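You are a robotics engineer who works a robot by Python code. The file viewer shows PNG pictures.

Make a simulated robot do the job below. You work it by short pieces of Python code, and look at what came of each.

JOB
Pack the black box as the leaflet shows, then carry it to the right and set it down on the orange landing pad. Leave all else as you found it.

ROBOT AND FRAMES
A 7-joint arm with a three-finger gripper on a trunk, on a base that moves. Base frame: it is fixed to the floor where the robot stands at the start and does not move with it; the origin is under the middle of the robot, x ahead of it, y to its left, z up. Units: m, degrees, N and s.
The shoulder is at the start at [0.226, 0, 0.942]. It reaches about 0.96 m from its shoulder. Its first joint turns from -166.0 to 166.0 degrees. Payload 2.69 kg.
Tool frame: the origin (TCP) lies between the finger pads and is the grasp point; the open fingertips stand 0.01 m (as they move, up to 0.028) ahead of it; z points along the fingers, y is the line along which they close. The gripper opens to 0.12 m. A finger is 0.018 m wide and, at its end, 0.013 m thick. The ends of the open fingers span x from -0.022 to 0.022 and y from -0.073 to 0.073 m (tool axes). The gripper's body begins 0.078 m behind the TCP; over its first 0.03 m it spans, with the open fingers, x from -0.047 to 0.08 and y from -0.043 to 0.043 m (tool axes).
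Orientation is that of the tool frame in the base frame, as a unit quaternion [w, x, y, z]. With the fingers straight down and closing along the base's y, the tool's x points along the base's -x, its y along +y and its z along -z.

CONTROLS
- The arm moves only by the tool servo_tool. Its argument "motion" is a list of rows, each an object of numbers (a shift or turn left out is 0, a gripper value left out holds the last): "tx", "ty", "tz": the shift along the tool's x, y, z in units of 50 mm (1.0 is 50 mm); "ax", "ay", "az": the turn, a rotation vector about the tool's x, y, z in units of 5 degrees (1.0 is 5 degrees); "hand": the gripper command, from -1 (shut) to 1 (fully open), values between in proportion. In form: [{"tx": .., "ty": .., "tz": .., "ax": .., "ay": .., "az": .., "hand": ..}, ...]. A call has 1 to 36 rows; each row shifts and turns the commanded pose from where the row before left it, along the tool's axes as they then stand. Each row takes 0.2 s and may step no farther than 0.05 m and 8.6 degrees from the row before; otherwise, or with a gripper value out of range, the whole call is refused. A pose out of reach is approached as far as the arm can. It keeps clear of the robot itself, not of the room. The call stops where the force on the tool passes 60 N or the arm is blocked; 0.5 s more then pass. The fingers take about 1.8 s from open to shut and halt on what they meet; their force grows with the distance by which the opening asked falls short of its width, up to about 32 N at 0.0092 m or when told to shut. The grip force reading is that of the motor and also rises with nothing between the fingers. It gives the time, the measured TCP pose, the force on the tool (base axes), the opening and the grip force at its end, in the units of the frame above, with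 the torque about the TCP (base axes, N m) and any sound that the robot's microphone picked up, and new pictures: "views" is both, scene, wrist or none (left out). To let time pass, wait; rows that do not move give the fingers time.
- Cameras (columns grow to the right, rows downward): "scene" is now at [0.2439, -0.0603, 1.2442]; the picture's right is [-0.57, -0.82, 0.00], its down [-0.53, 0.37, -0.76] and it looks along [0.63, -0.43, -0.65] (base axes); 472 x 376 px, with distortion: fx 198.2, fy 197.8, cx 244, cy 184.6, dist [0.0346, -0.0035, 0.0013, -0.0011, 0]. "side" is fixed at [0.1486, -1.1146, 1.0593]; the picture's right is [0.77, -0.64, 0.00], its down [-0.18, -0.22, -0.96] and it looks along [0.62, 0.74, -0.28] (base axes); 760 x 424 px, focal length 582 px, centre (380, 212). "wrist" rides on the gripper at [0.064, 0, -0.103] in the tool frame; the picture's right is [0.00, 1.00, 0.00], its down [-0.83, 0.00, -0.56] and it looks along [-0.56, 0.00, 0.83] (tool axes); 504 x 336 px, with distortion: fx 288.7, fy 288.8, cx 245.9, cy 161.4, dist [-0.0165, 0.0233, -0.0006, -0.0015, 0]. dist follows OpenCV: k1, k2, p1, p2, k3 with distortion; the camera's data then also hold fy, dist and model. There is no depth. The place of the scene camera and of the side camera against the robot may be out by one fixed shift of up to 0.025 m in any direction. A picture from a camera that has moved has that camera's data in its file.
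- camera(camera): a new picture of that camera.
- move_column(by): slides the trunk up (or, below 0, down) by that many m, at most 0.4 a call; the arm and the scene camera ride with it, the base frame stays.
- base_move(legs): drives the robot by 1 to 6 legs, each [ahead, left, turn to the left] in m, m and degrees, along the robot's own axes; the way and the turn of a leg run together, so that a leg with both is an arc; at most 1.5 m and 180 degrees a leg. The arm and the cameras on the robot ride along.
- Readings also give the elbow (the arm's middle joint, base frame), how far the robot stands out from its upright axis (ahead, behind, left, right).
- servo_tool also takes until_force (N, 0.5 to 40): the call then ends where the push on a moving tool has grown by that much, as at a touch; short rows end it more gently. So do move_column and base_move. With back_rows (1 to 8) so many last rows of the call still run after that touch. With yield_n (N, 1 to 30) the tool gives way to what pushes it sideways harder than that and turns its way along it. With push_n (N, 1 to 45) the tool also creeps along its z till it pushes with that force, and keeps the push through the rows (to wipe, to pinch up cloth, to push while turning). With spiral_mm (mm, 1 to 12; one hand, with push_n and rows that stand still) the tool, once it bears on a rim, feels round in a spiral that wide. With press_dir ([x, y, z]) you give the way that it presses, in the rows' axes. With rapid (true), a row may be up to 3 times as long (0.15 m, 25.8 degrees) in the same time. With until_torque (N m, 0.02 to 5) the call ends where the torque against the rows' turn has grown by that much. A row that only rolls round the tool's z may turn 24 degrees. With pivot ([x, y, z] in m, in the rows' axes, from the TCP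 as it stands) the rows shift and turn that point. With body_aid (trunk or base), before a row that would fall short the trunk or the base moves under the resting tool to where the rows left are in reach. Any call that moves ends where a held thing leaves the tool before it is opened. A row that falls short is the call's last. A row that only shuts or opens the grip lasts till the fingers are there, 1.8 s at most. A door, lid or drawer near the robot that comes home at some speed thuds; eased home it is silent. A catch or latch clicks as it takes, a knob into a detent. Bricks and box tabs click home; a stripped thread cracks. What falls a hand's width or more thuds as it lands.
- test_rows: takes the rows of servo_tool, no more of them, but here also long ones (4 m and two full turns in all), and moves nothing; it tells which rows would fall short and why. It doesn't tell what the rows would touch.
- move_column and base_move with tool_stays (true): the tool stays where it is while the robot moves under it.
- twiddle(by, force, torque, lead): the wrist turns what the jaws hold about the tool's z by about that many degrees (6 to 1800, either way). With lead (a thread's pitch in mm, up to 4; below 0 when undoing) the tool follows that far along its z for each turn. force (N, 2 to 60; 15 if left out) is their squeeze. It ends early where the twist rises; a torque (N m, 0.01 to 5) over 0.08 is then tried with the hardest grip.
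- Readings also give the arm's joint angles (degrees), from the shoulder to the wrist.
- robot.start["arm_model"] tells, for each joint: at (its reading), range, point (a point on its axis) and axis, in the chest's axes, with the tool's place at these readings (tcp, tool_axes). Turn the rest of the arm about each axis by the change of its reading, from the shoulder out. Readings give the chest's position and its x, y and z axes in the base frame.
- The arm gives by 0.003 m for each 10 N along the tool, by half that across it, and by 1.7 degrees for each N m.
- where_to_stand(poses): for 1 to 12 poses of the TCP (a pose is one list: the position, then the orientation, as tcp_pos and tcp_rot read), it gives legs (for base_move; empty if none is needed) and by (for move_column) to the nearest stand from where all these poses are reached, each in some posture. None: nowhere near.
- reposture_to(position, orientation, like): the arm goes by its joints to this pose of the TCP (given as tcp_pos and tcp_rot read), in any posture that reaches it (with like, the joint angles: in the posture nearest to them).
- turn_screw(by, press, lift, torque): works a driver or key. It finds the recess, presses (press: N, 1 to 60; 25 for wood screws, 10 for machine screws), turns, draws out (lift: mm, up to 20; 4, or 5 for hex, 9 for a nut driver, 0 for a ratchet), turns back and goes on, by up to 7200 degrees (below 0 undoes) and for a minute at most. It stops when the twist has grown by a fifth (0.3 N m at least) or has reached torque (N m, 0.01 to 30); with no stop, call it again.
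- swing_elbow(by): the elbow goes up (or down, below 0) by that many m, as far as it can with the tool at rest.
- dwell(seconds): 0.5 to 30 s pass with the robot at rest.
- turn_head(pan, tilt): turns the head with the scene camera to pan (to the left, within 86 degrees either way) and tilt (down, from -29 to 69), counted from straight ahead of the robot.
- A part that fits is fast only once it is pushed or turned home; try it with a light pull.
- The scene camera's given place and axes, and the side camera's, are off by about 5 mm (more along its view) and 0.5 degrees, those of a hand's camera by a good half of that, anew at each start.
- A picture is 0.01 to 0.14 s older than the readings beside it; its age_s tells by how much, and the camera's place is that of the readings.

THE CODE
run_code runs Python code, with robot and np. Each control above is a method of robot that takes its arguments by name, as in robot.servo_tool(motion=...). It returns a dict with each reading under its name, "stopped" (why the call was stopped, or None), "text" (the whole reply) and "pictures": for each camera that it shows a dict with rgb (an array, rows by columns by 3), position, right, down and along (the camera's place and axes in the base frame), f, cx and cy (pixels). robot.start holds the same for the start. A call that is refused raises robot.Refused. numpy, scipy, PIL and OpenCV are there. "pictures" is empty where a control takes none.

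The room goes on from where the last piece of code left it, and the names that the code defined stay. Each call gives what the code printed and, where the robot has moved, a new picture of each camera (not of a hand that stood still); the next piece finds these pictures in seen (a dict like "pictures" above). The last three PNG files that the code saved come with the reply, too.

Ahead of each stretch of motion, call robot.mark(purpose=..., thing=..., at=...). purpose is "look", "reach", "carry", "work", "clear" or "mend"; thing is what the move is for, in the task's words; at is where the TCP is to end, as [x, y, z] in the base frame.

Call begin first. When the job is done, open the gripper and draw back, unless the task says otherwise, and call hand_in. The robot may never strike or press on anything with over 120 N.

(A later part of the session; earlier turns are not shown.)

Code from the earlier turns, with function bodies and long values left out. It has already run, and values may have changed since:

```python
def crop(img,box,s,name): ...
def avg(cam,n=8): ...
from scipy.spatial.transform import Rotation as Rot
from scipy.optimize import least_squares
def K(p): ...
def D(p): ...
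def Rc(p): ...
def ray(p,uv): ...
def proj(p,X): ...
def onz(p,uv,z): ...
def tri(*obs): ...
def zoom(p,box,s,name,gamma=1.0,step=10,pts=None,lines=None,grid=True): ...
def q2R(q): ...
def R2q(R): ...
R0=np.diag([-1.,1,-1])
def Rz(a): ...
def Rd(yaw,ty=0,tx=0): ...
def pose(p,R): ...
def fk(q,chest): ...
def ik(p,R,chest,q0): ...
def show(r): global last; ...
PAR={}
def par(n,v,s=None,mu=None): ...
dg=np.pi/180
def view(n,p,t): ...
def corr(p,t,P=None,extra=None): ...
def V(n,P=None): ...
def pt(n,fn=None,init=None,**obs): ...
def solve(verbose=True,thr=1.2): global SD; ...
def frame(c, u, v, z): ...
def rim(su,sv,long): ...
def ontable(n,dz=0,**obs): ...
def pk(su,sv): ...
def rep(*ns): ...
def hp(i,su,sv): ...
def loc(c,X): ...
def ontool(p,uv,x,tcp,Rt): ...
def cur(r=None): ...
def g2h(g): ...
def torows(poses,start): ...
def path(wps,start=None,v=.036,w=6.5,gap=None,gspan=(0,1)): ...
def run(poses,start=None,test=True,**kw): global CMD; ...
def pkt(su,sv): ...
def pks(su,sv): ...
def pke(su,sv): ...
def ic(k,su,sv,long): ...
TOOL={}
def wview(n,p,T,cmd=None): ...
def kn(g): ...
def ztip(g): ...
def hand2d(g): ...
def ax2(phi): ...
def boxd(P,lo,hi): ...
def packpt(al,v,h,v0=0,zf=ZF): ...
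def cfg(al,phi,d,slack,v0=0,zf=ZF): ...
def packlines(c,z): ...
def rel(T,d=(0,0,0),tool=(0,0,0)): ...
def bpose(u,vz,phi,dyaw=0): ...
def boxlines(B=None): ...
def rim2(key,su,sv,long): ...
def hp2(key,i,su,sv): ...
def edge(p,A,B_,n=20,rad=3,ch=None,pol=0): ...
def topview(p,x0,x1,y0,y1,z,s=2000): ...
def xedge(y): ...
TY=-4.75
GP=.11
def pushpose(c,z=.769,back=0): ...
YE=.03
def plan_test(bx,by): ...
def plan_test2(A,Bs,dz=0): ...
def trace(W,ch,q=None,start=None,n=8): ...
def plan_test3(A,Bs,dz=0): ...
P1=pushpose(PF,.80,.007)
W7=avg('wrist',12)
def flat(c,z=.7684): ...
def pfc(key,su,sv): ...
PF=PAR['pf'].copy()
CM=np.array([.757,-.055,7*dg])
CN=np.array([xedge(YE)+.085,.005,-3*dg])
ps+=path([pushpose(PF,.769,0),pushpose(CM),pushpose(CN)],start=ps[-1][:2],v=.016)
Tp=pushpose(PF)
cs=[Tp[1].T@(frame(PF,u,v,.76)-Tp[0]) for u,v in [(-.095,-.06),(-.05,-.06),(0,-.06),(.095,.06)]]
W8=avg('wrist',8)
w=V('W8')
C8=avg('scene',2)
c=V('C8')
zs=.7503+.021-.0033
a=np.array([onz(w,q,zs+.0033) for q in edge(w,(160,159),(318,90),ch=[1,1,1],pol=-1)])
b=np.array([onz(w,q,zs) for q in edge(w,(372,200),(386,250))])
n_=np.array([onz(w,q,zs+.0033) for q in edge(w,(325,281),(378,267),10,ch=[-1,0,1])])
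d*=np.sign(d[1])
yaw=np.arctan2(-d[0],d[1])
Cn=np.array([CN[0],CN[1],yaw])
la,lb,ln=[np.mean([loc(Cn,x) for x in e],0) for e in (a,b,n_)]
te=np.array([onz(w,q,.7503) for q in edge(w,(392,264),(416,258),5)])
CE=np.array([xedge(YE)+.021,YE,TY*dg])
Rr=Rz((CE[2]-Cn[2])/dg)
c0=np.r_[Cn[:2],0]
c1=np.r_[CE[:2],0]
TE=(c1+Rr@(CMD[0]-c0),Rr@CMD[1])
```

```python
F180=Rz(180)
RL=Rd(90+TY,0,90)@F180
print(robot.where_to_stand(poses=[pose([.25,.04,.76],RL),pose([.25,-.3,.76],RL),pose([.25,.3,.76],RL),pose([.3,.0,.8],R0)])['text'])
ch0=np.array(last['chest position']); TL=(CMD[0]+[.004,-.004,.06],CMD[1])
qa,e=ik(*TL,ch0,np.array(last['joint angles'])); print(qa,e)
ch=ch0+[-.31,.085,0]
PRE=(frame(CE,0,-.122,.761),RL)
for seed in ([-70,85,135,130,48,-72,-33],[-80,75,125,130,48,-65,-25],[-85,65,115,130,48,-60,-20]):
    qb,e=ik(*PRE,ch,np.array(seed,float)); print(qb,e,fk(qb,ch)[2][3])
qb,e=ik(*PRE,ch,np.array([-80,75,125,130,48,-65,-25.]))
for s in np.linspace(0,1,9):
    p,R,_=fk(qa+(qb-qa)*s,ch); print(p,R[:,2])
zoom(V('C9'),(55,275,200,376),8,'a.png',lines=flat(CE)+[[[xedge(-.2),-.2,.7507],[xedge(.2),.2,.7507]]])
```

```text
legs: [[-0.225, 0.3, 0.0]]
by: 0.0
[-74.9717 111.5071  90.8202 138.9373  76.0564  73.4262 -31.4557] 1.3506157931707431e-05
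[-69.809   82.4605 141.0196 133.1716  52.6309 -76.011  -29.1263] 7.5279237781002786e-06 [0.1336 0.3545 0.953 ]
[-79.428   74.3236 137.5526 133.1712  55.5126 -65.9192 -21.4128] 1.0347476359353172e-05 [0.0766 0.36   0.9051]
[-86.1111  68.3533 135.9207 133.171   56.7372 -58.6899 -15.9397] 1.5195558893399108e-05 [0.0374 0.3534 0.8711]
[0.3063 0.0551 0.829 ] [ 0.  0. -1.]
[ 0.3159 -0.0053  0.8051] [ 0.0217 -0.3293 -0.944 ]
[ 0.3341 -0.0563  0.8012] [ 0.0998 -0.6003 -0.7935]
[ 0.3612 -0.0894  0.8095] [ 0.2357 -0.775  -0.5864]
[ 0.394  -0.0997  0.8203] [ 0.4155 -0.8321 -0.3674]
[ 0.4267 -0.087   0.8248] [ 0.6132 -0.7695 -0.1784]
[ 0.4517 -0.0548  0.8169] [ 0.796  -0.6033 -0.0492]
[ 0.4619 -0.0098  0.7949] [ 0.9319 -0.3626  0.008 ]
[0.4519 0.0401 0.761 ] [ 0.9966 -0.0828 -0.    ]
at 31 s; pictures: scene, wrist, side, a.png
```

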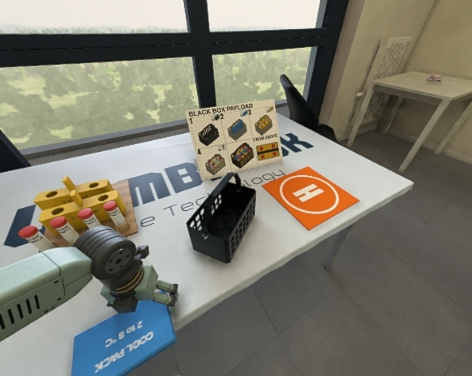

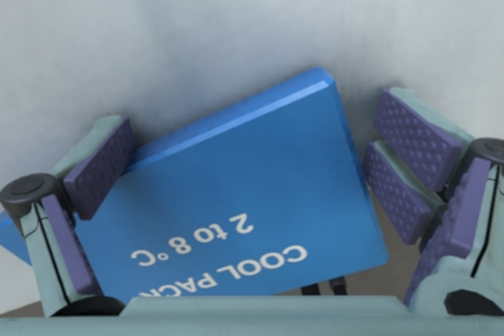

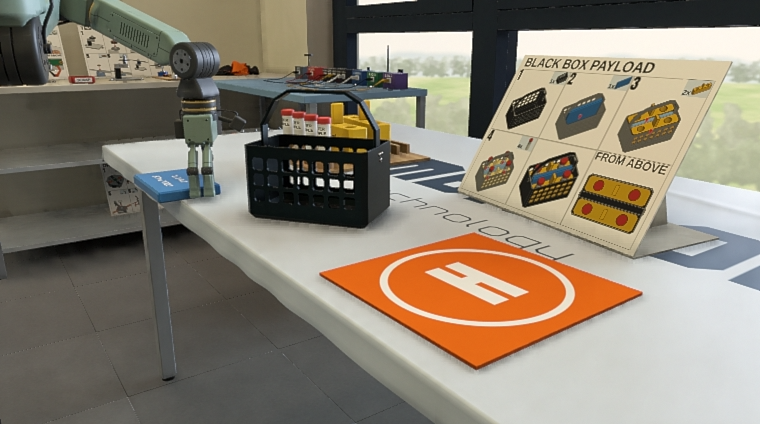

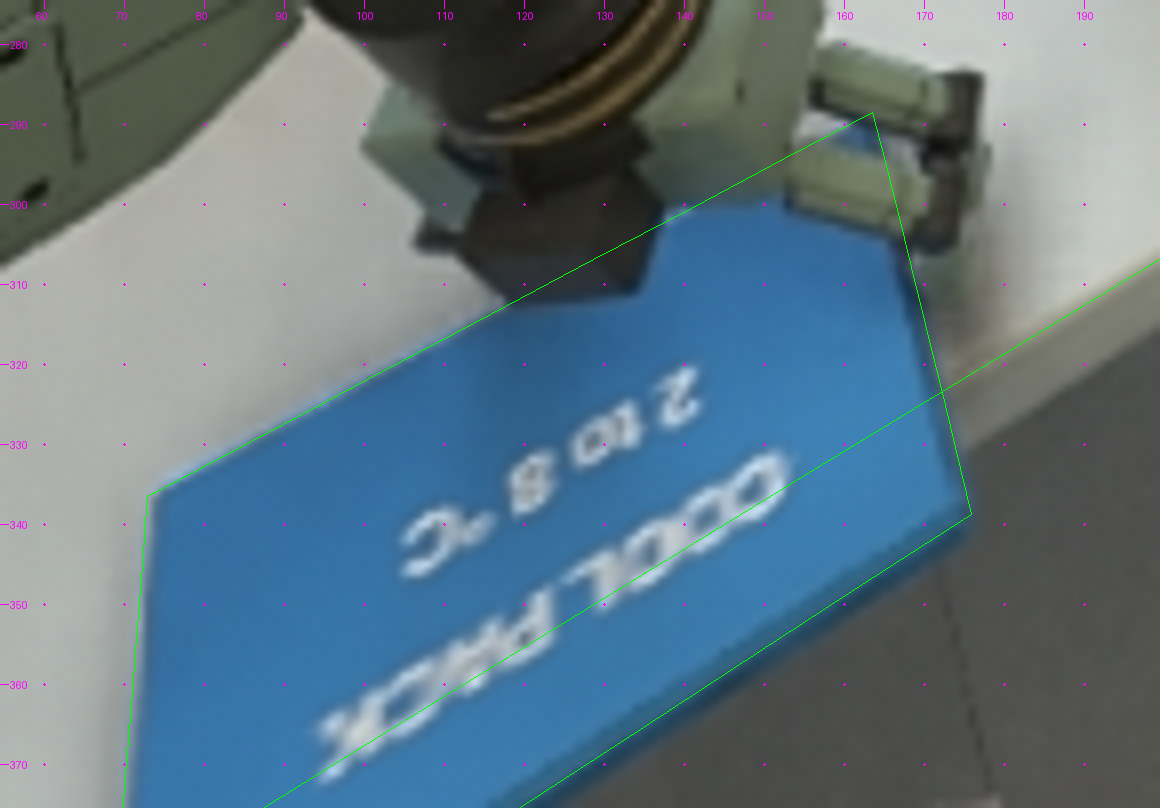

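```python
print(robot.where_to_stand(poses=[pose([1.45,0,.9],R0)])['text'])
print(robot.where_to_stand(poses=[pose([-1.2,0.03,.9],R0)])['text'])
print(robot.where_to_stand(poses=[pose([-.1,y,.76],RL) for y in (-.4,0,.4)]+[pose([.0,y,.8],R0) for y in (-.5,0,.5)])['text'])
```

```text
legs: None
by: None
legs: [[-0.975, -0.075, 0.0], [0.0, 0.0, 15.0]]
by: 0.0
legs: [[-0.6, 0.0, 0.0]]
by: 0.0
at 31 s; pictures: scene, wrist, side
```

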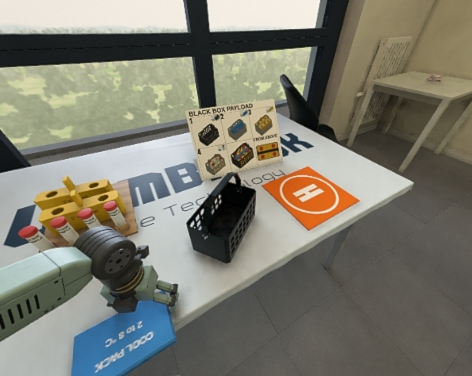

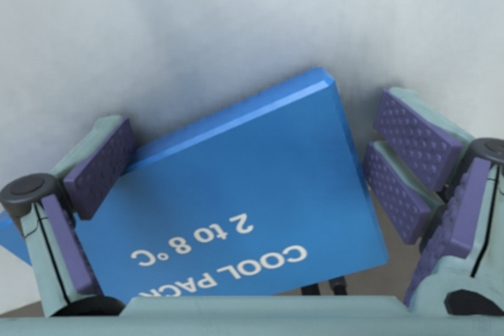

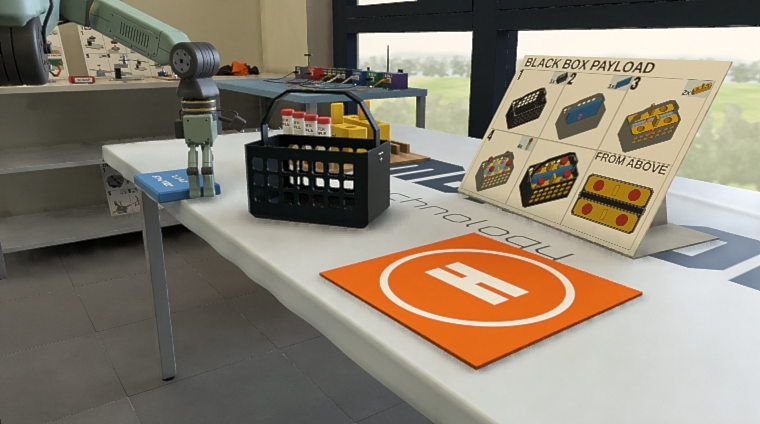

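```python
PRE=(frame(CE,0,-.128,.761),RL)
robot.mark(purpose='mend',thing='cool pack',at=frame(CE,0,-.055,.761).tolist())
ps=path([rel(CMD,(.004,-.004,.006)),rel(CMD,(.004,-.004,.07))],start=CMD,v=.028,gap=.05,gspan=(.85,1))
run(ps,start=CMD)
show(robot.base_move(legs=[[-.305,.085,0]]))
qb,e=ik(*PRE,np.array(last['chest position']),np.array([-80,75,125,130,48,-65,-25.])); print(qb,e)
show(robot.reposture_to(position=PRE[0].tolist(),orientation=R2q(RL),like=qb.tolist()))
W10=avg('wrist',10); wview('W10',W10,cur()); S10=avg('side',2)
def flatbox(c): return flat(c,.768)+flat(c,.7536)
EL=[[[xedge(-.2),-.2,.7505],[xedge(.1),.1,.7505]]]
zoom(V('W10'),(0,0,504,336),3,'a.png',step=20,lines=flatbox(CE)+EL,gamma=.8)
```

```text
5 rows: every row is in reach
{'stopped': None, 'time_s': 32.3, 'tcp_pos': [0.6163, -0.0319, 0.8406], 'tcp_rot': [0.0, 0.965, -0.261, 0.002], 'wrist_force': [0.2, 0.3, 0.2], 'torque': [0.0, -0.02, 0.0], 'finger_gap': 0.0495, 'grasp_force': 0.0, 'joint angles': [-75.7, 108.8, 87.6, 138.7, 75.7, 77.4, -31.8], 'chest position': [0.2012, -0.0548, 1.0264]}
   joints allow a turn about the tool's z of: [200.0, -70.0]
   robot x, y, heading: [0.075, -0.0553, -0.3]
err mm [-0.  -2.   1.6] deg [ 0.06  0.22 -0.05]
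{'stopped': None, 'time_s': 34.7, 'tcp_pos': [0.3025, 0.0558, 0.8384], 'tcp_rot': [0.0, 0.965, -0.261, 0.002], 'wrist_force': [-0.2, 0.1, 0.4], 'torque': [0.0, -0.05, 0.0], 'finger_gap': 0.0495, 'grasp_force': 0.0, 'joint angles': [-75.7, 108.8, 87.6, 138.7, 75.7, 77.4, -31.8], 'chest position': [-0.1125, 0.0325, 1.0272]}
   robot x, y, heading: [-0.2397, 0.0325, 0.2]
[-79.4996  74.2474 137.8791 133.5313  55.7007 -66.2546 -21.1732] 1.0700674179951331e-05
{'stopped': None, 'time_s': 38.7, 'tcp_pos': [0.4462, 0.0418, 0.7616], 'tcp_rot': [0.521, 0.518, 0.48, 0.48], 'wrist_force': [-0.7, 0.4, 0.9], 'torque': [0.0, 0.03, 0.0], 'finger_gap': 0.0495, 'grasp_force': 0.1, 'joint angles': [-80.6, 73.4, 137.6, 133.4, 56.1, -65.4, -20.6], 'chest position': [-0.1142, 0.0316, 1.0269]}
   robot x, y, heading: [-0.2402, 0.0327, 0.2]
at 39 s; pictures: scene, wrist, side, a.png
```

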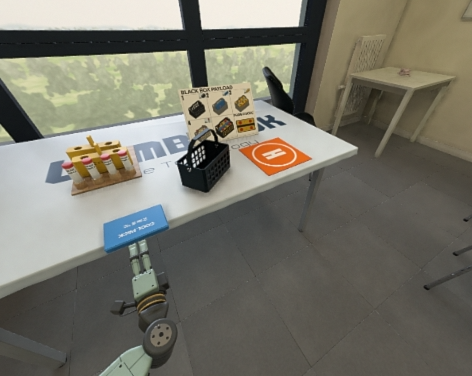

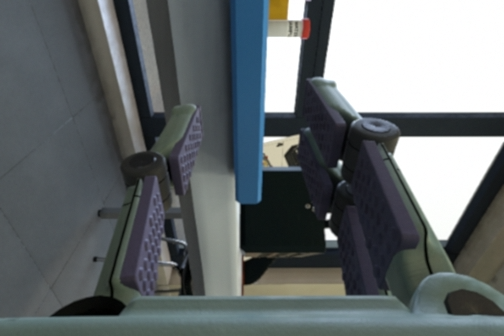

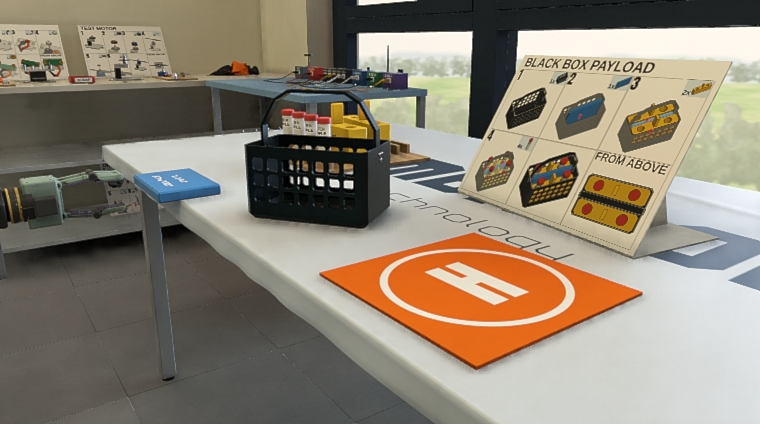

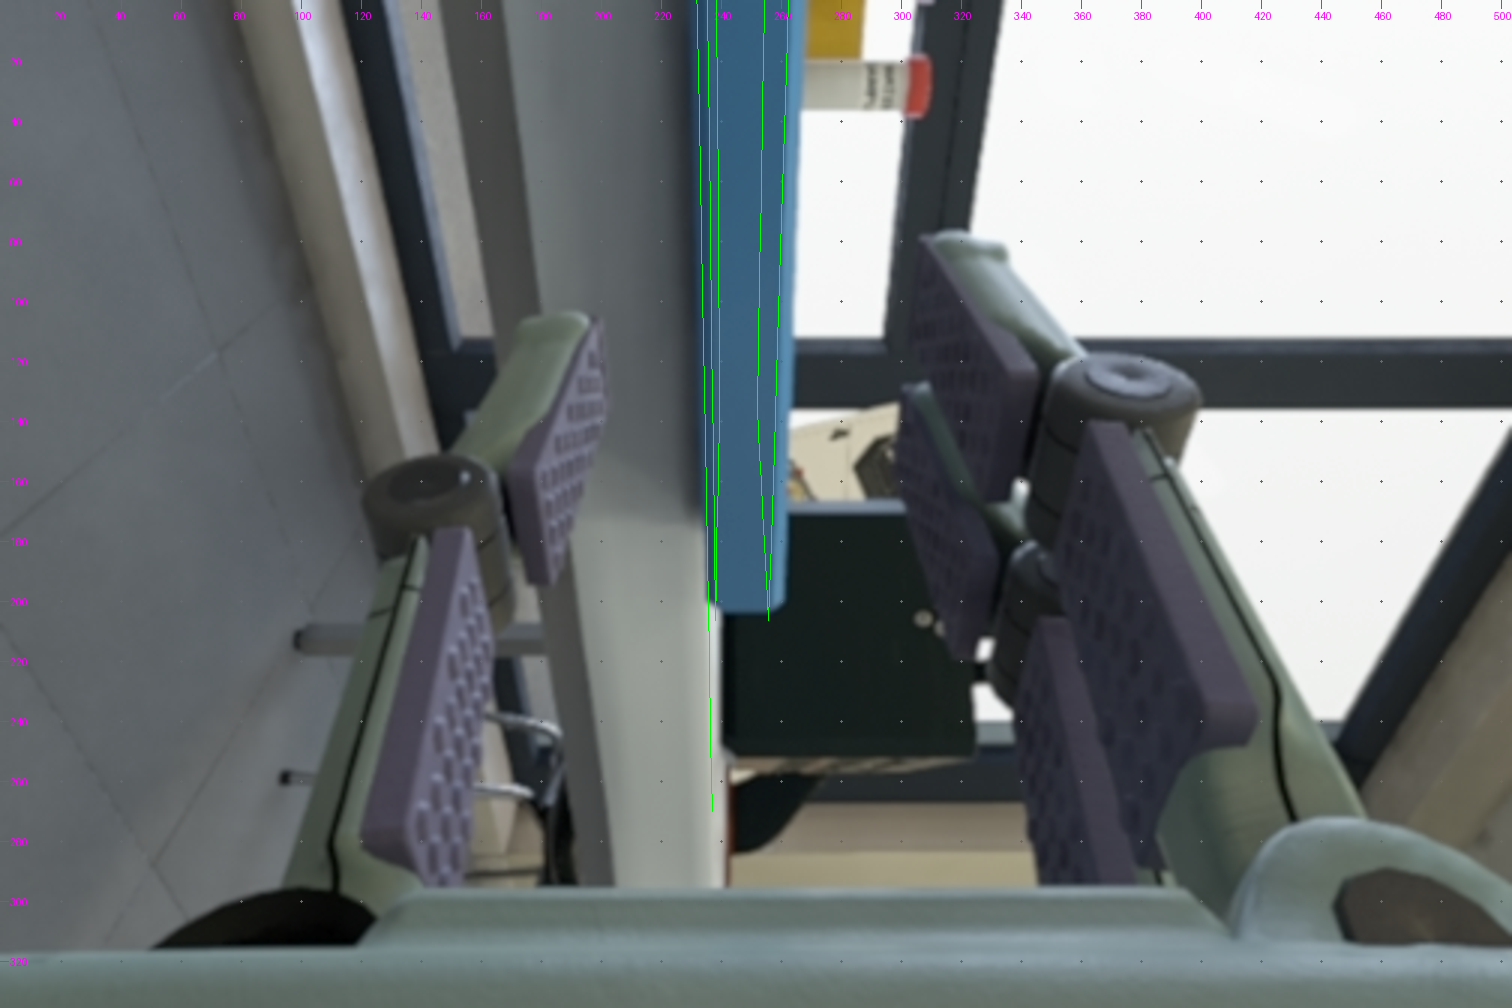

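```python
w=V('W10')
def onplane(p,uv,P0,n):
    o,d=ray(p,uv); return o+d*((P0-o)@n)/(d@n)
nv=frame(CE,0,1,0)-frame(CE,0,0,0)
lo=np.mean([onplane(w,q,frame(CE,0,-.0567,0),nv)[2] for q in edge(w,(234,180),(235,198),6)]); hi=np.mean([onplane(w,q,frame(CE,0,-.0567,0),nv)[2] for q in edge(w,(262,172),(261,198),6)]); print(lo,hi,hi-lo)
print(loc(CE,onplane(w,(247,203.3),frame(CE,0,-.06,0),nv)))
G=(frame(CE,.001,-.0542,(lo+hi)/2+.0005),RL)
ps=path([G],v=.022); ps+=[G+(-1.,)]*4
run(ps)
W11=avg('wrist',10); wview('W11',W11,cur())
zoom(W11,(130,0,400,300),4,'a.png',step=20,gamma=.7); zoom(avg('side',2),(20,150,240,240),6,'b.png',gamma=.8)
```

```text
0.7511484111621979 0.7721459294493115 0.020997518287113603
[-0.0916 -0.06    0.7609]
10 rows: every row is in reach
{'stopped': None, 'time_s': 41.6, 'tcp_pos': [0.5194, 0.0364, 0.7609], 'tcp_rot': [0.52, 0.523, 0.477, 0.477], 'wrist_force': [-0.3, -0.4, 0.1], 'torque': [-0.03, 0.05, 0.01], 'finger_gap': 0.0211, 'grasp_force': 32.4, 'joint angles': [-73.3, 71.8, 128.0, 124.1, 48.6, -60.1, -20.7], 'chest position': [-0.1141, 0.0317, 1.0269]}
   mean force: [-0.05, 0.58, -0.22]
   joints allow a turn about the tool's z of: [220.0, -260.0]
   robot x, y, heading: [-0.2402, 0.0327, 0.2]
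err mm [-0.2  0.9 -1.2] deg [ 0.18 -0.35  0.16]
at 42 s; pictures: scene, wrist, side, a.png, b.png
```

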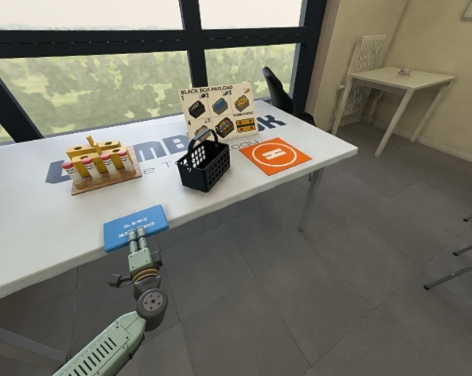

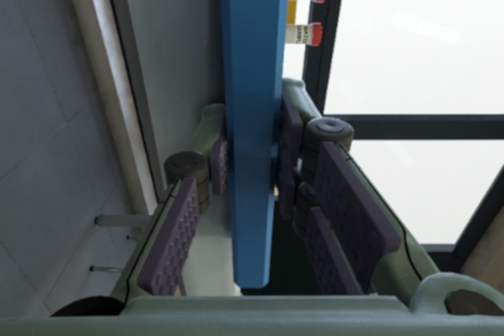

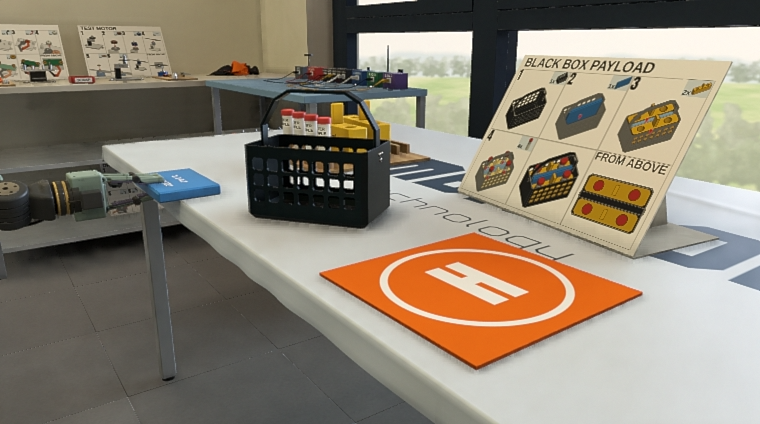

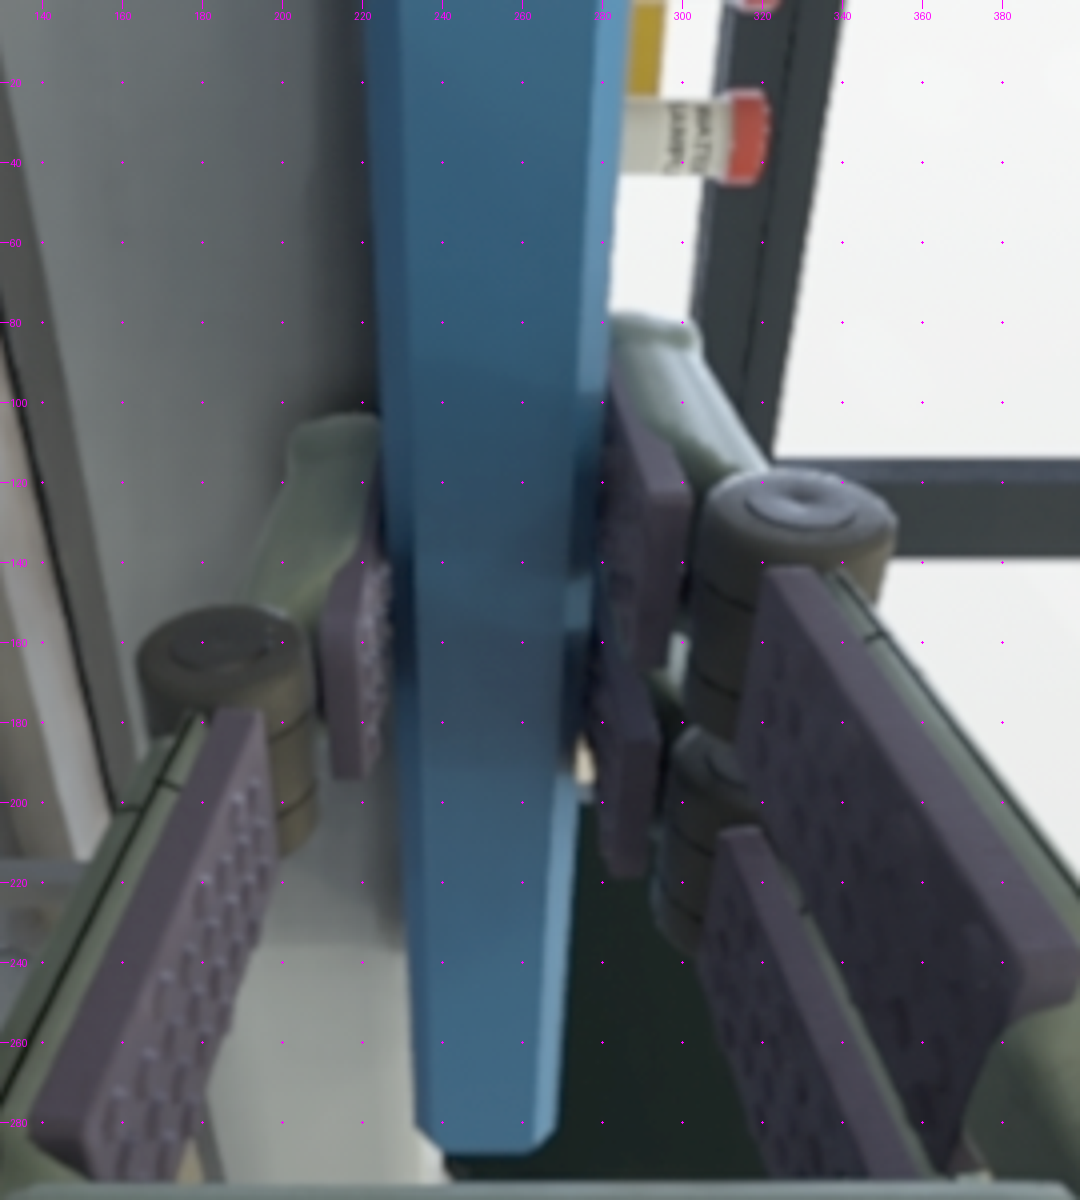

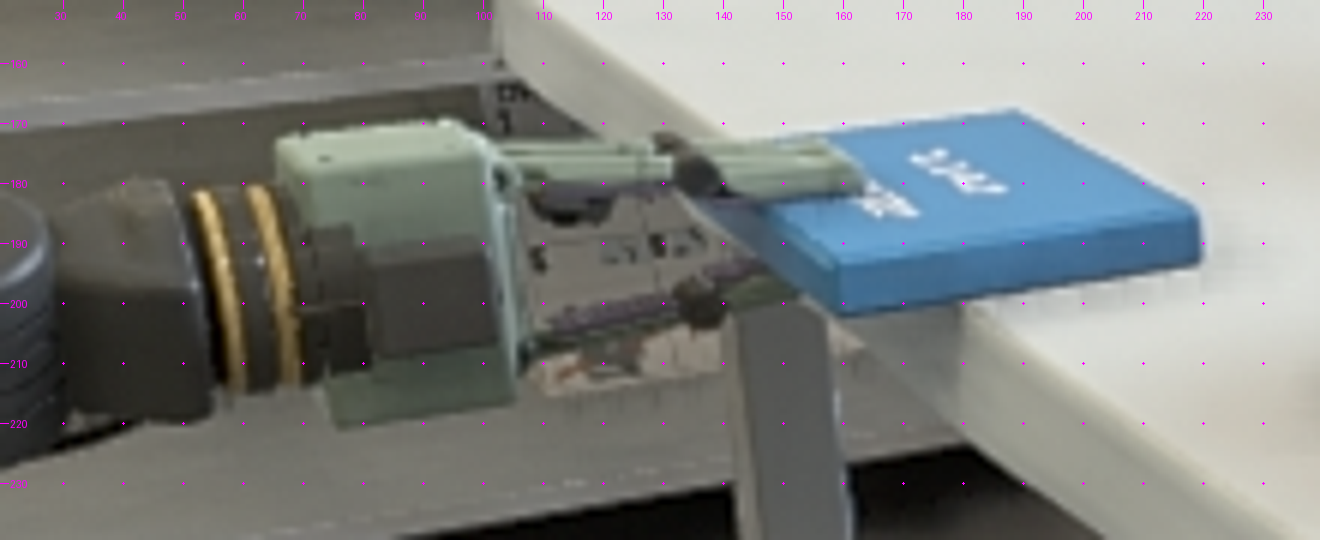

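```python
piv=frame(CE,0,.06,.751); ua=frame(CE,1,0,0)-frame(CE,0,0,0)
def rotT(T,ang,piv,axis,d=(0,0,0)):
    Q=Rot.from_rotvec(axis*ang*dg).as_matrix(); return (piv+Q@(T[0]-piv)+np.array(d),Q@T[1])
wp=[rotT(CMD,a,piv,ua,(0,0,.005*a/90)) for a in (15,30,45,60,75,90)]; print(wp[-1])
robot.mark(purpose='mend',thing='cool pack',at=wp[-1][0].tolist())
ps=path(wp,start=CMD,w=5.5)
t=run(ps,start=CMD,test='only')
if 'every row' in t['text']:
    run(ps,start=CMD,test=False)
    Wa=avg('wrist',4); show(robot.dwell(seconds=1.0)); Wb=avg('wrist',4)
    def packend(W): return edge(W,(246,283),(258,283),5,rad=12)[:,1].mean().round(2), edge(W,(224,20),(224,60),5,rad=6)[:,0].mean().round(2), edge(W,(284,5),(283,18),5,rad=4)[:,0].mean().round(2)
    print(packend(W11),packend(Wa),packend(Wb))
```

```text
(array([0.6445, 0.0251, 0.8702]), array([[ 0.0828,  0.9966, -0.    ],
       [ 0.9966, -0.0828,  0.    ],
       [ 0.    , -0.    , -1.    ]]))
19 rows: every row is in reach
{'stopped': None, 'time_s': 46.7, 'tcp_pos': [0.6434, 0.0223, 0.8697], 'tcp_rot': [0.0, 0.738, 0.675, 0.0], 'wrist_force': [-0.3, -0.1, -4.5], 'torque': [0.04, 0.01, -0.01], 'finger_gap': 0.0211, 'grasp_force': 32.1, 'joint angles': [-28.5, 103.6, 100.3, 58.7, -107.0, -88.6, 66.2], 'chest position': [-0.1142, 0.0326, 1.0263]}
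   joints allow a turn about the tool's z of: [100.0, -250.0]
   robot x, y, heading: [-0.2402, 0.0327, 0.2]
err mm [-1.1 -2.8 -0.5] deg [-0.   -0.    0.36]
{'stopped': None, 'time_s': 47.7, 'tcp_pos': [0.6434, 0.0222, 0.8696], 'tcp_rot': [0.0, 0.738, 0.675, 0.0], 'wrist_force': [-0.9, 0.6, -4.3], 'torque': [0.02, -0.01, -0.02], 'finger_gap': 0.0211, 'grasp_force': 31.9, 'joint angles': [-28.5, 103.6, 100.3, 58.7, -107.0, -88.6, 66.2], 'chest position': [-0.1142, 0.0325, 1.0263]}
   mean force: [0.1, 0.03, -4.36]
   robot x, y, heading: [-0.2402, 0.0327, 0.2]
(np.float64(294.9), np.float64(222.24), np.float64(286.89)) (np.float64(287.4), np.float64(221.86), np.float64(285.91)) (np.float64(287.4), np.float64(221.86), np.float64(285.91))
at 48 s; pictures: scene, wrist, side
```

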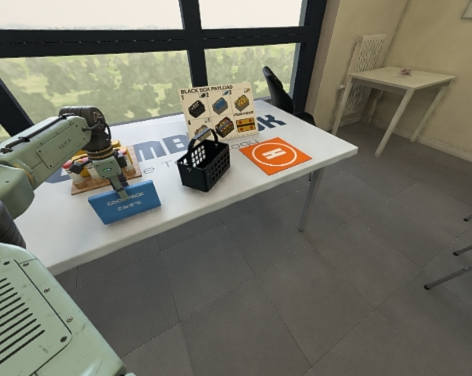

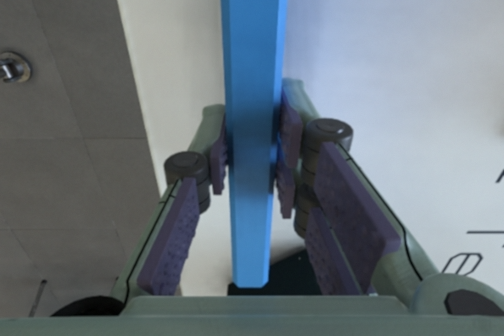

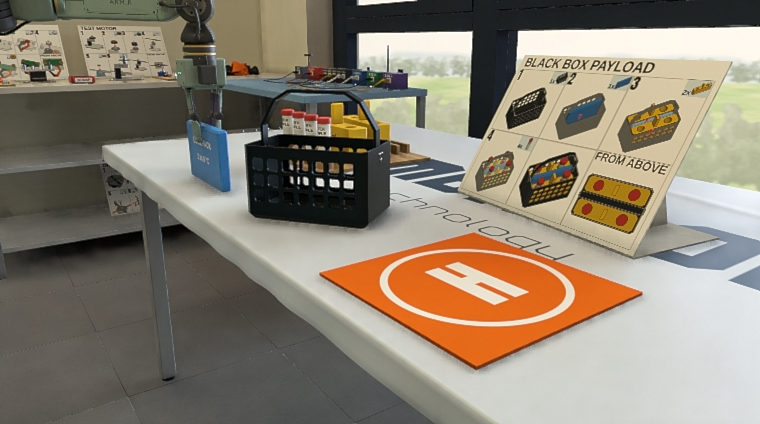

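```python
B=PAR['box2'].copy()
def bpose(u,vz,phi,dyaw=0): return (frame(B,u,vz[0],vz[1]),Rd(90+B[2]/dg+dyaw,0,-phi)@F180)
AL=15; t2=cfg(AL,AL,.032,0)[0]
robot.mark(purpose='carry',thing='cool pack',at=bpose(0,t2,AL)[0].tolist())
run(path([rel(CMD,(.01,0,.02))],start=CMD,v=.02),start=CMD)
show(robot.base_move(legs=[[.38,-.08,0]],tool_stays=True))
Wb=avg('wrist',4); print(packend(Wb))
```

```text
3 rows: every row is in reach
{'stopped': None, 'time_s': 48.8, 'tcp_pos': [0.6544, 0.0219, 0.8884], 'tcp_rot': [0.0, 0.738, 0.675, 0.0], 'wrist_force': [0.9, 0.8, -3.4], 'torque': [0.03, 0.04, -0.02], 'finger_gap': 0.0211, 'grasp_force': 31.5, 'joint angles': [-25.8, 104.1, 99.5, 53.2, -106.9, -91.1, 68.6], 'chest position': [-0.1142, 0.0326, 1.0263]}
   joints allow a turn about the tool's z of: [100.0, -250.0]
   robot x, y, heading: [-0.2402, 0.0327, 0.2]
err mm [-0.1 -3.2 -1.8] deg [-0.   -0.    0.36]
{'stopped': None, 'time_s': 55.4, 'tcp_pos': [0.6485, 0.0183, 0.8887], 'tcp_rot': [-0.003, 0.74, 0.673, -0.001], 'wrist_force': [0.0, 0.1, -4.6], 'torque': [0.02, 0.0, -0.01], 'finger_gap': 0.0211, 'grasp_force': 31.5, 'joint angles': [-75.1, 113.8, 85.2, 126.5, -112.2, -80.0, 44.6], 'chest position': [0.1804, -0.0324, 1.0266]}
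   robot x, y, heading: [0.0497, -0.0354, -0.5]
   cut short: leg 1
(np.float64(287.4), np.float64(222.0), np.float64(286.11))
at 55 s; pictures: scene, wrist, side
```

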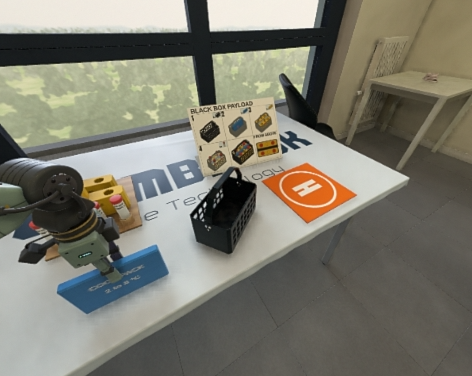

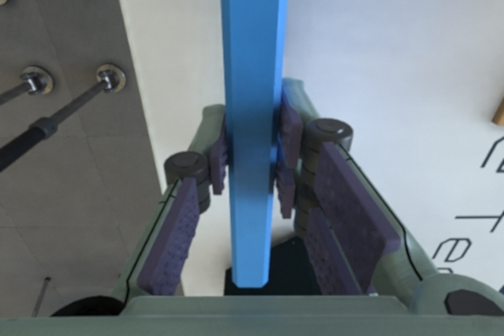

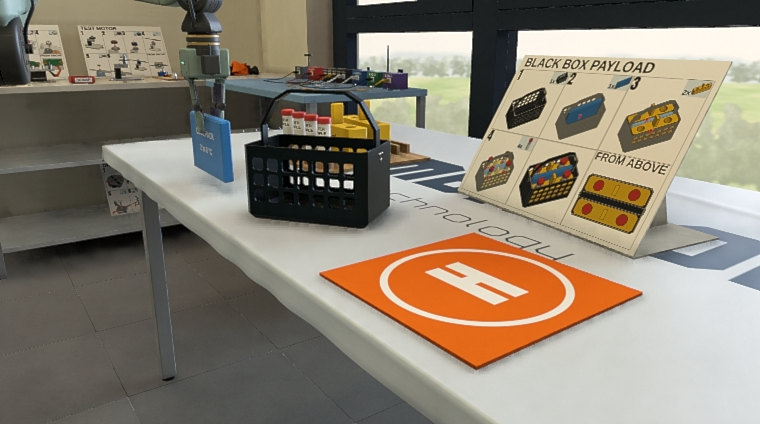

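```python
W12=avg('wrist',16); wview('W12',W12,cur()); w=V('W12'); T=TOOL['W12']
def tray(p,uv,T):
    o,d=ray(p,uv); return T[1].T@(o-T[0]),T[1].T@d
def ony(p,uv,y,T):
    o,d=tray(p,uv,T); return o+d*(y-o[1])/d[1]
def ontz(p,uv,z,T):
    o,d=tray(p,uv,T); return o+d*(z-o[2])/d[2]
eL=np.r_[edge(w,(221,4),(224.5,95),20),edge(w,(229.5,205),(232,260),12)]; eR=np.r_[edge(w,(286.5,4),(282.3,72),20),edge(w,(273.3,205),(271.3,238),12)]
def f(x):
    y0,sy,z0,sz=x; r=[]
    for E,s in ((eL,-1),(eR,1)):
        for q in E:
            o,d=tray(w,q,T); t=(z0+sz*o[0]-o[2])/(d[2]-sz*d[0]); X=o+d*t; r.append(X[1]-(y0+sy*X[0]+s*.0105))
    return np.array(r)*1000
s=least_squares(f,[0,0,-.003,0],x_scale=[.001,.01,.001,.01]); print(s.x,s.fun.std())
print('end',[ontz(w,(251,287.4),z,T) for z in (-.004,-.006,-.008)])
def packin(T,ztop=-.006,x0=0):
    L=[]
    for y in (-.0105,.0105): L.append([T[0]+T[1]@np.array([x0+sx*.0912,y,z]) for sx,z in [(1,ztop+.0033),(1,ztop+.1167),(-1,ztop+.1167),(-1,ztop+.0033),(1,ztop+.0033)]])
    return L
S12=corr(avg('side',2),'side',extra=PAR['v_S']); C12=corr(avg('scene',2),'scene')
zoom(S12,(165,50,260,195),8,'a.png',lines=packin(T)); zoom(C12,(40,220,185,325),8,'b.png',lines=packin(T))
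pre=bpose(0,t2-ax2(AL)[1]*.15,AL)
W=[([.70,-.0,.96],Rd(92)@F180),([.765,-.14,1.015],Rd(112,0,-7)@F180),pre,bpose(0,t2,AL),bpose(0,cfg(0,32,.032,.003)[0],32),bpose(0,cfg(0,32,.032,.003)[0]-ax2(32)[1]*.1,32)]
print(robot.test_rows(motion=torows([(np.array(p),R,None) for p,R in W],cur()))['text'])
trace([(np.array(p),R) for p,R in W],np.array(last['chest position']))
```

```text
[-0.0003 -0.002  -0.0013 -0.012 ] 0.09991664482942832
end [array([-0.0954,  0.0007, -0.004 ]), array([-0.0923,  0.0006, -0.006 ]), array([-0.0891,  0.0005, -0.008 ])]
every row is in reach
[ -67.  119.   82.  114. -120.  -86.   41.] 0.0 elbow [0.252  0.2756 0.1782] wrist [0.5196 0.0324 0.1688] [ 0.  0. -1.]
[ -39.  124.   91.   88. -130.  -93.   18.] 0.0 elbow [0.3565 0.159  0.1995] wrist [ 0.6112 -0.0969  0.222 ] [-0.113  -0.0457 -0.9925]
[ -21.  121.   95.   77. -136.  -93.    2.] 0.0 elbow [0.4026 0.0779 0.1823] wrist [ 0.6314 -0.2006  0.2127] [-0.22   -0.1363 -0.9659]
[ -21.  113.  103.   92. -129.  -76.   -4.] 0.0 elbow [0.424  0.0888 0.1341] wrist [ 0.5984 -0.221   0.0678] [-0.22   -0.1363 -0.9659]
[ -22.  105.  100.   86. -138.  -81.    2.] 0.0 elbow [0.4356 0.1005 0.0899] wrist [ 0.6355 -0.1981  0.0479] [-0.4505 -0.279  -0.848 ]
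[ -21.  110.   96.   73. -142.  -94.    6.] 0.0 elbow [0.4297 0.09   0.1185] wrist [ 0.6805 -0.1702  0.1327] [-0.4505 -0.279  -0.848 ]
at 55 s; pictures: scene, wrist, side, a.png, b.png
```

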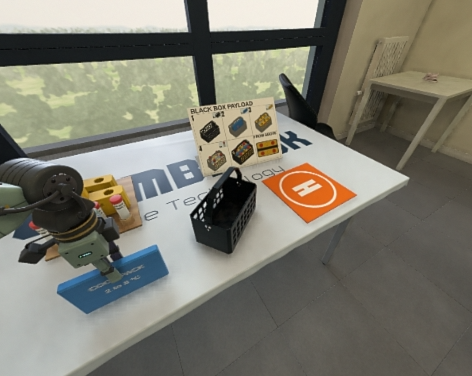

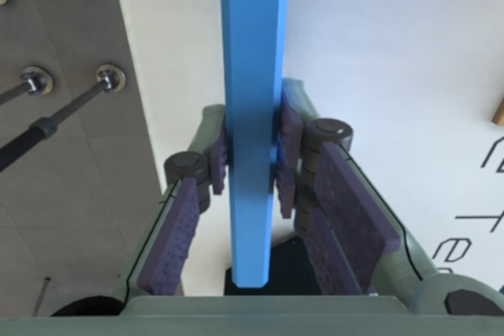

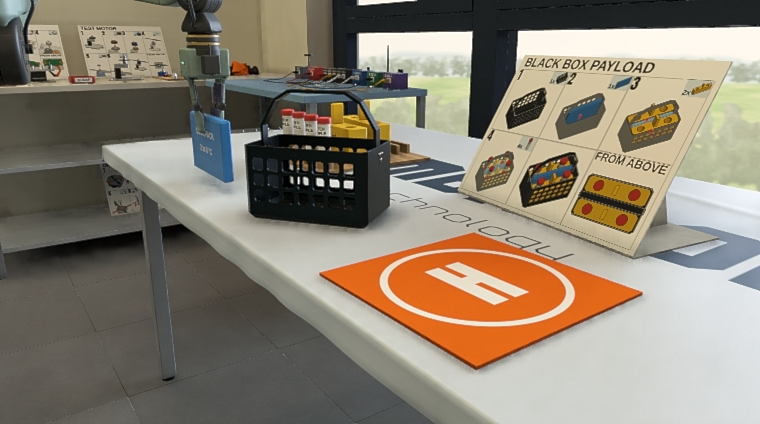

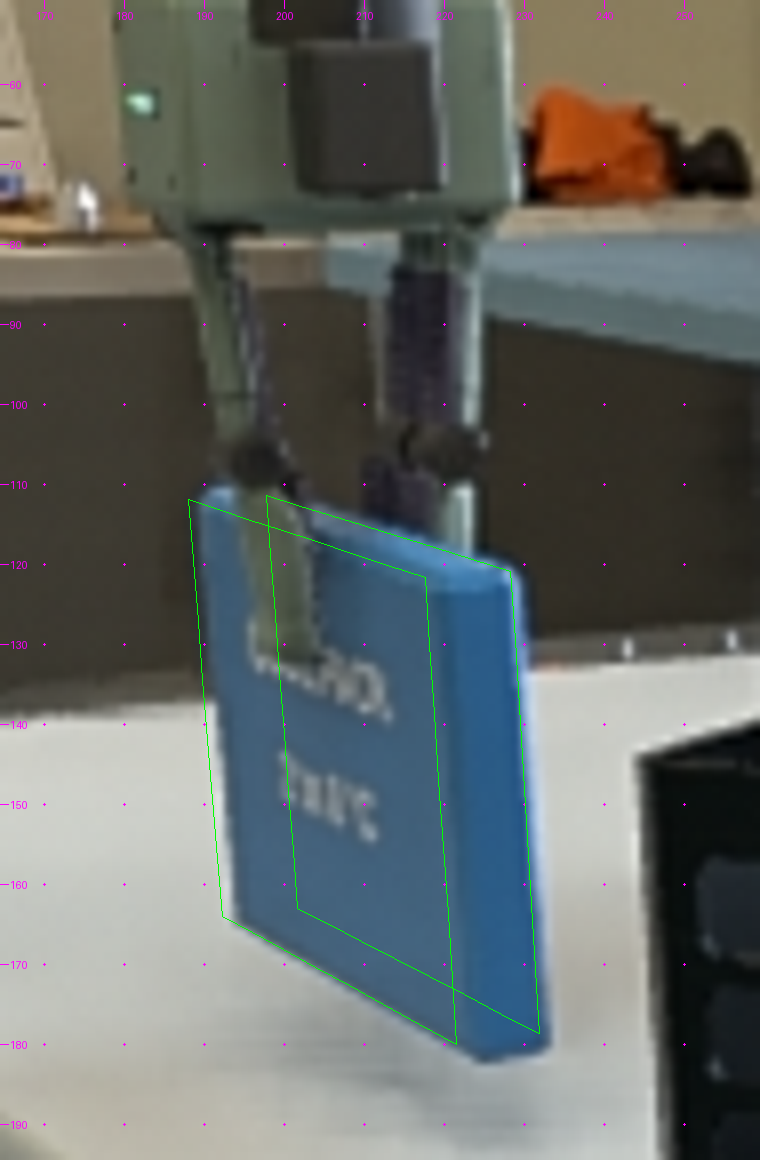

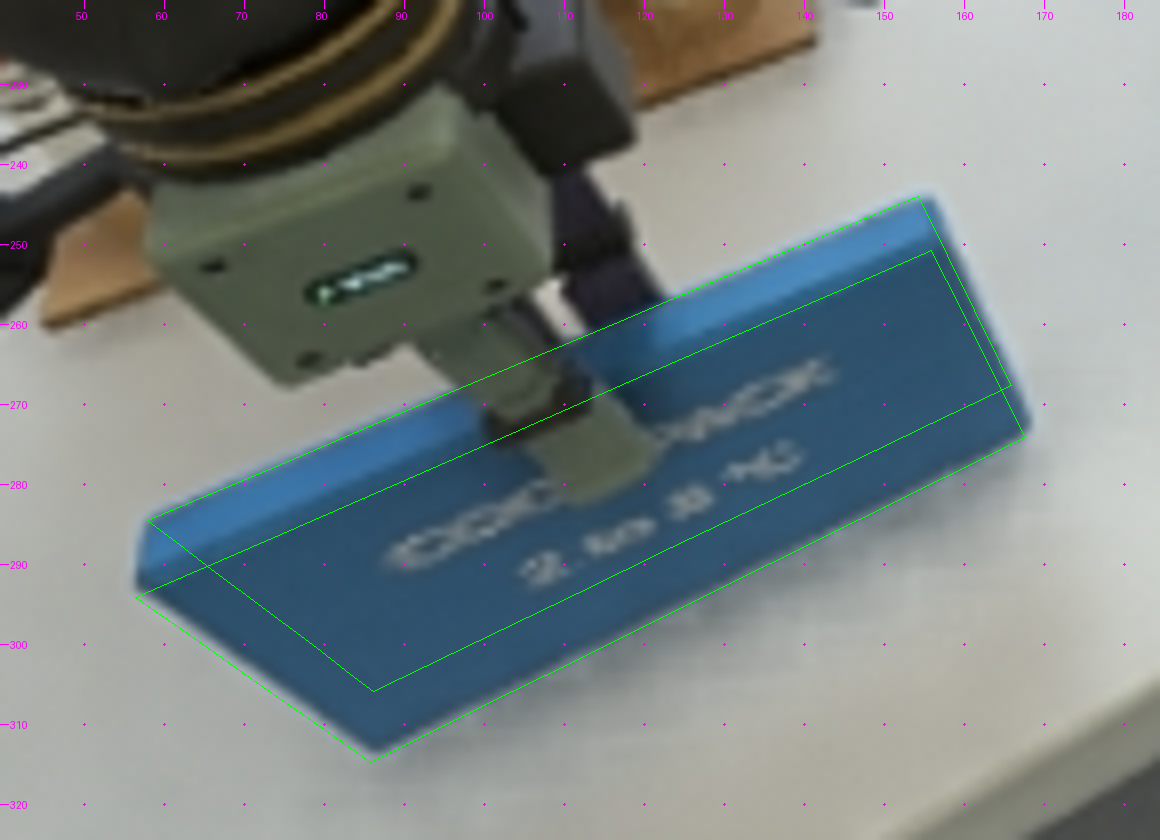

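```python
ps=path(W[:3],v=.024,w=4)
run(ps)
W13=avg('wrist',20); wview('W13',W13,cur(),CMD[0]); print(packend(W13))
S13=corr(avg('side',2),'side',extra=PAR['v_S'])
zoom(V('W13'),(0,0,504,336),3,'a.png',step=20,lines=boxlines(B),gamma=.5)
zoom(S13,(235,10,420,240),5,'b.png',step=20,lines=packin(TOOL['W13'],-.005)+boxlines(B),gamma=.7)
```

```text
18 rows: every row is in reach
{'stopped': None, 'time_s': 60.0, 'tcp_pos': [0.7615, -0.2613, 1.0109], 'tcp_rot': [-0.064, 0.483, 0.866, -0.113], 'wrist_force': [0.9, -0.2, -4.0], 'torque': [0.06, -0.05, 0.02], 'finger_gap': 0.0211, 'grasp_force': 32.1, 'joint angles': [-21.7, 111.9, 84.3, 77.2, -125.5, -99.6, -3.1], 'chest position': [0.1805, -0.0327, 1.0266]}
   joints allow a turn about the tool's z of: [180.0, -170.0]
   robot x, y, heading: [0.0498, -0.0354, -0.5]
err mm [ 1.5  3.8 -1. ] deg [-0.08  0.11  0.05]
(np.float64(287.4), np.float64(221.32), np.float64(286.17))
at 60 s; pictures: scene, wrist, side, a.png, b.png
```

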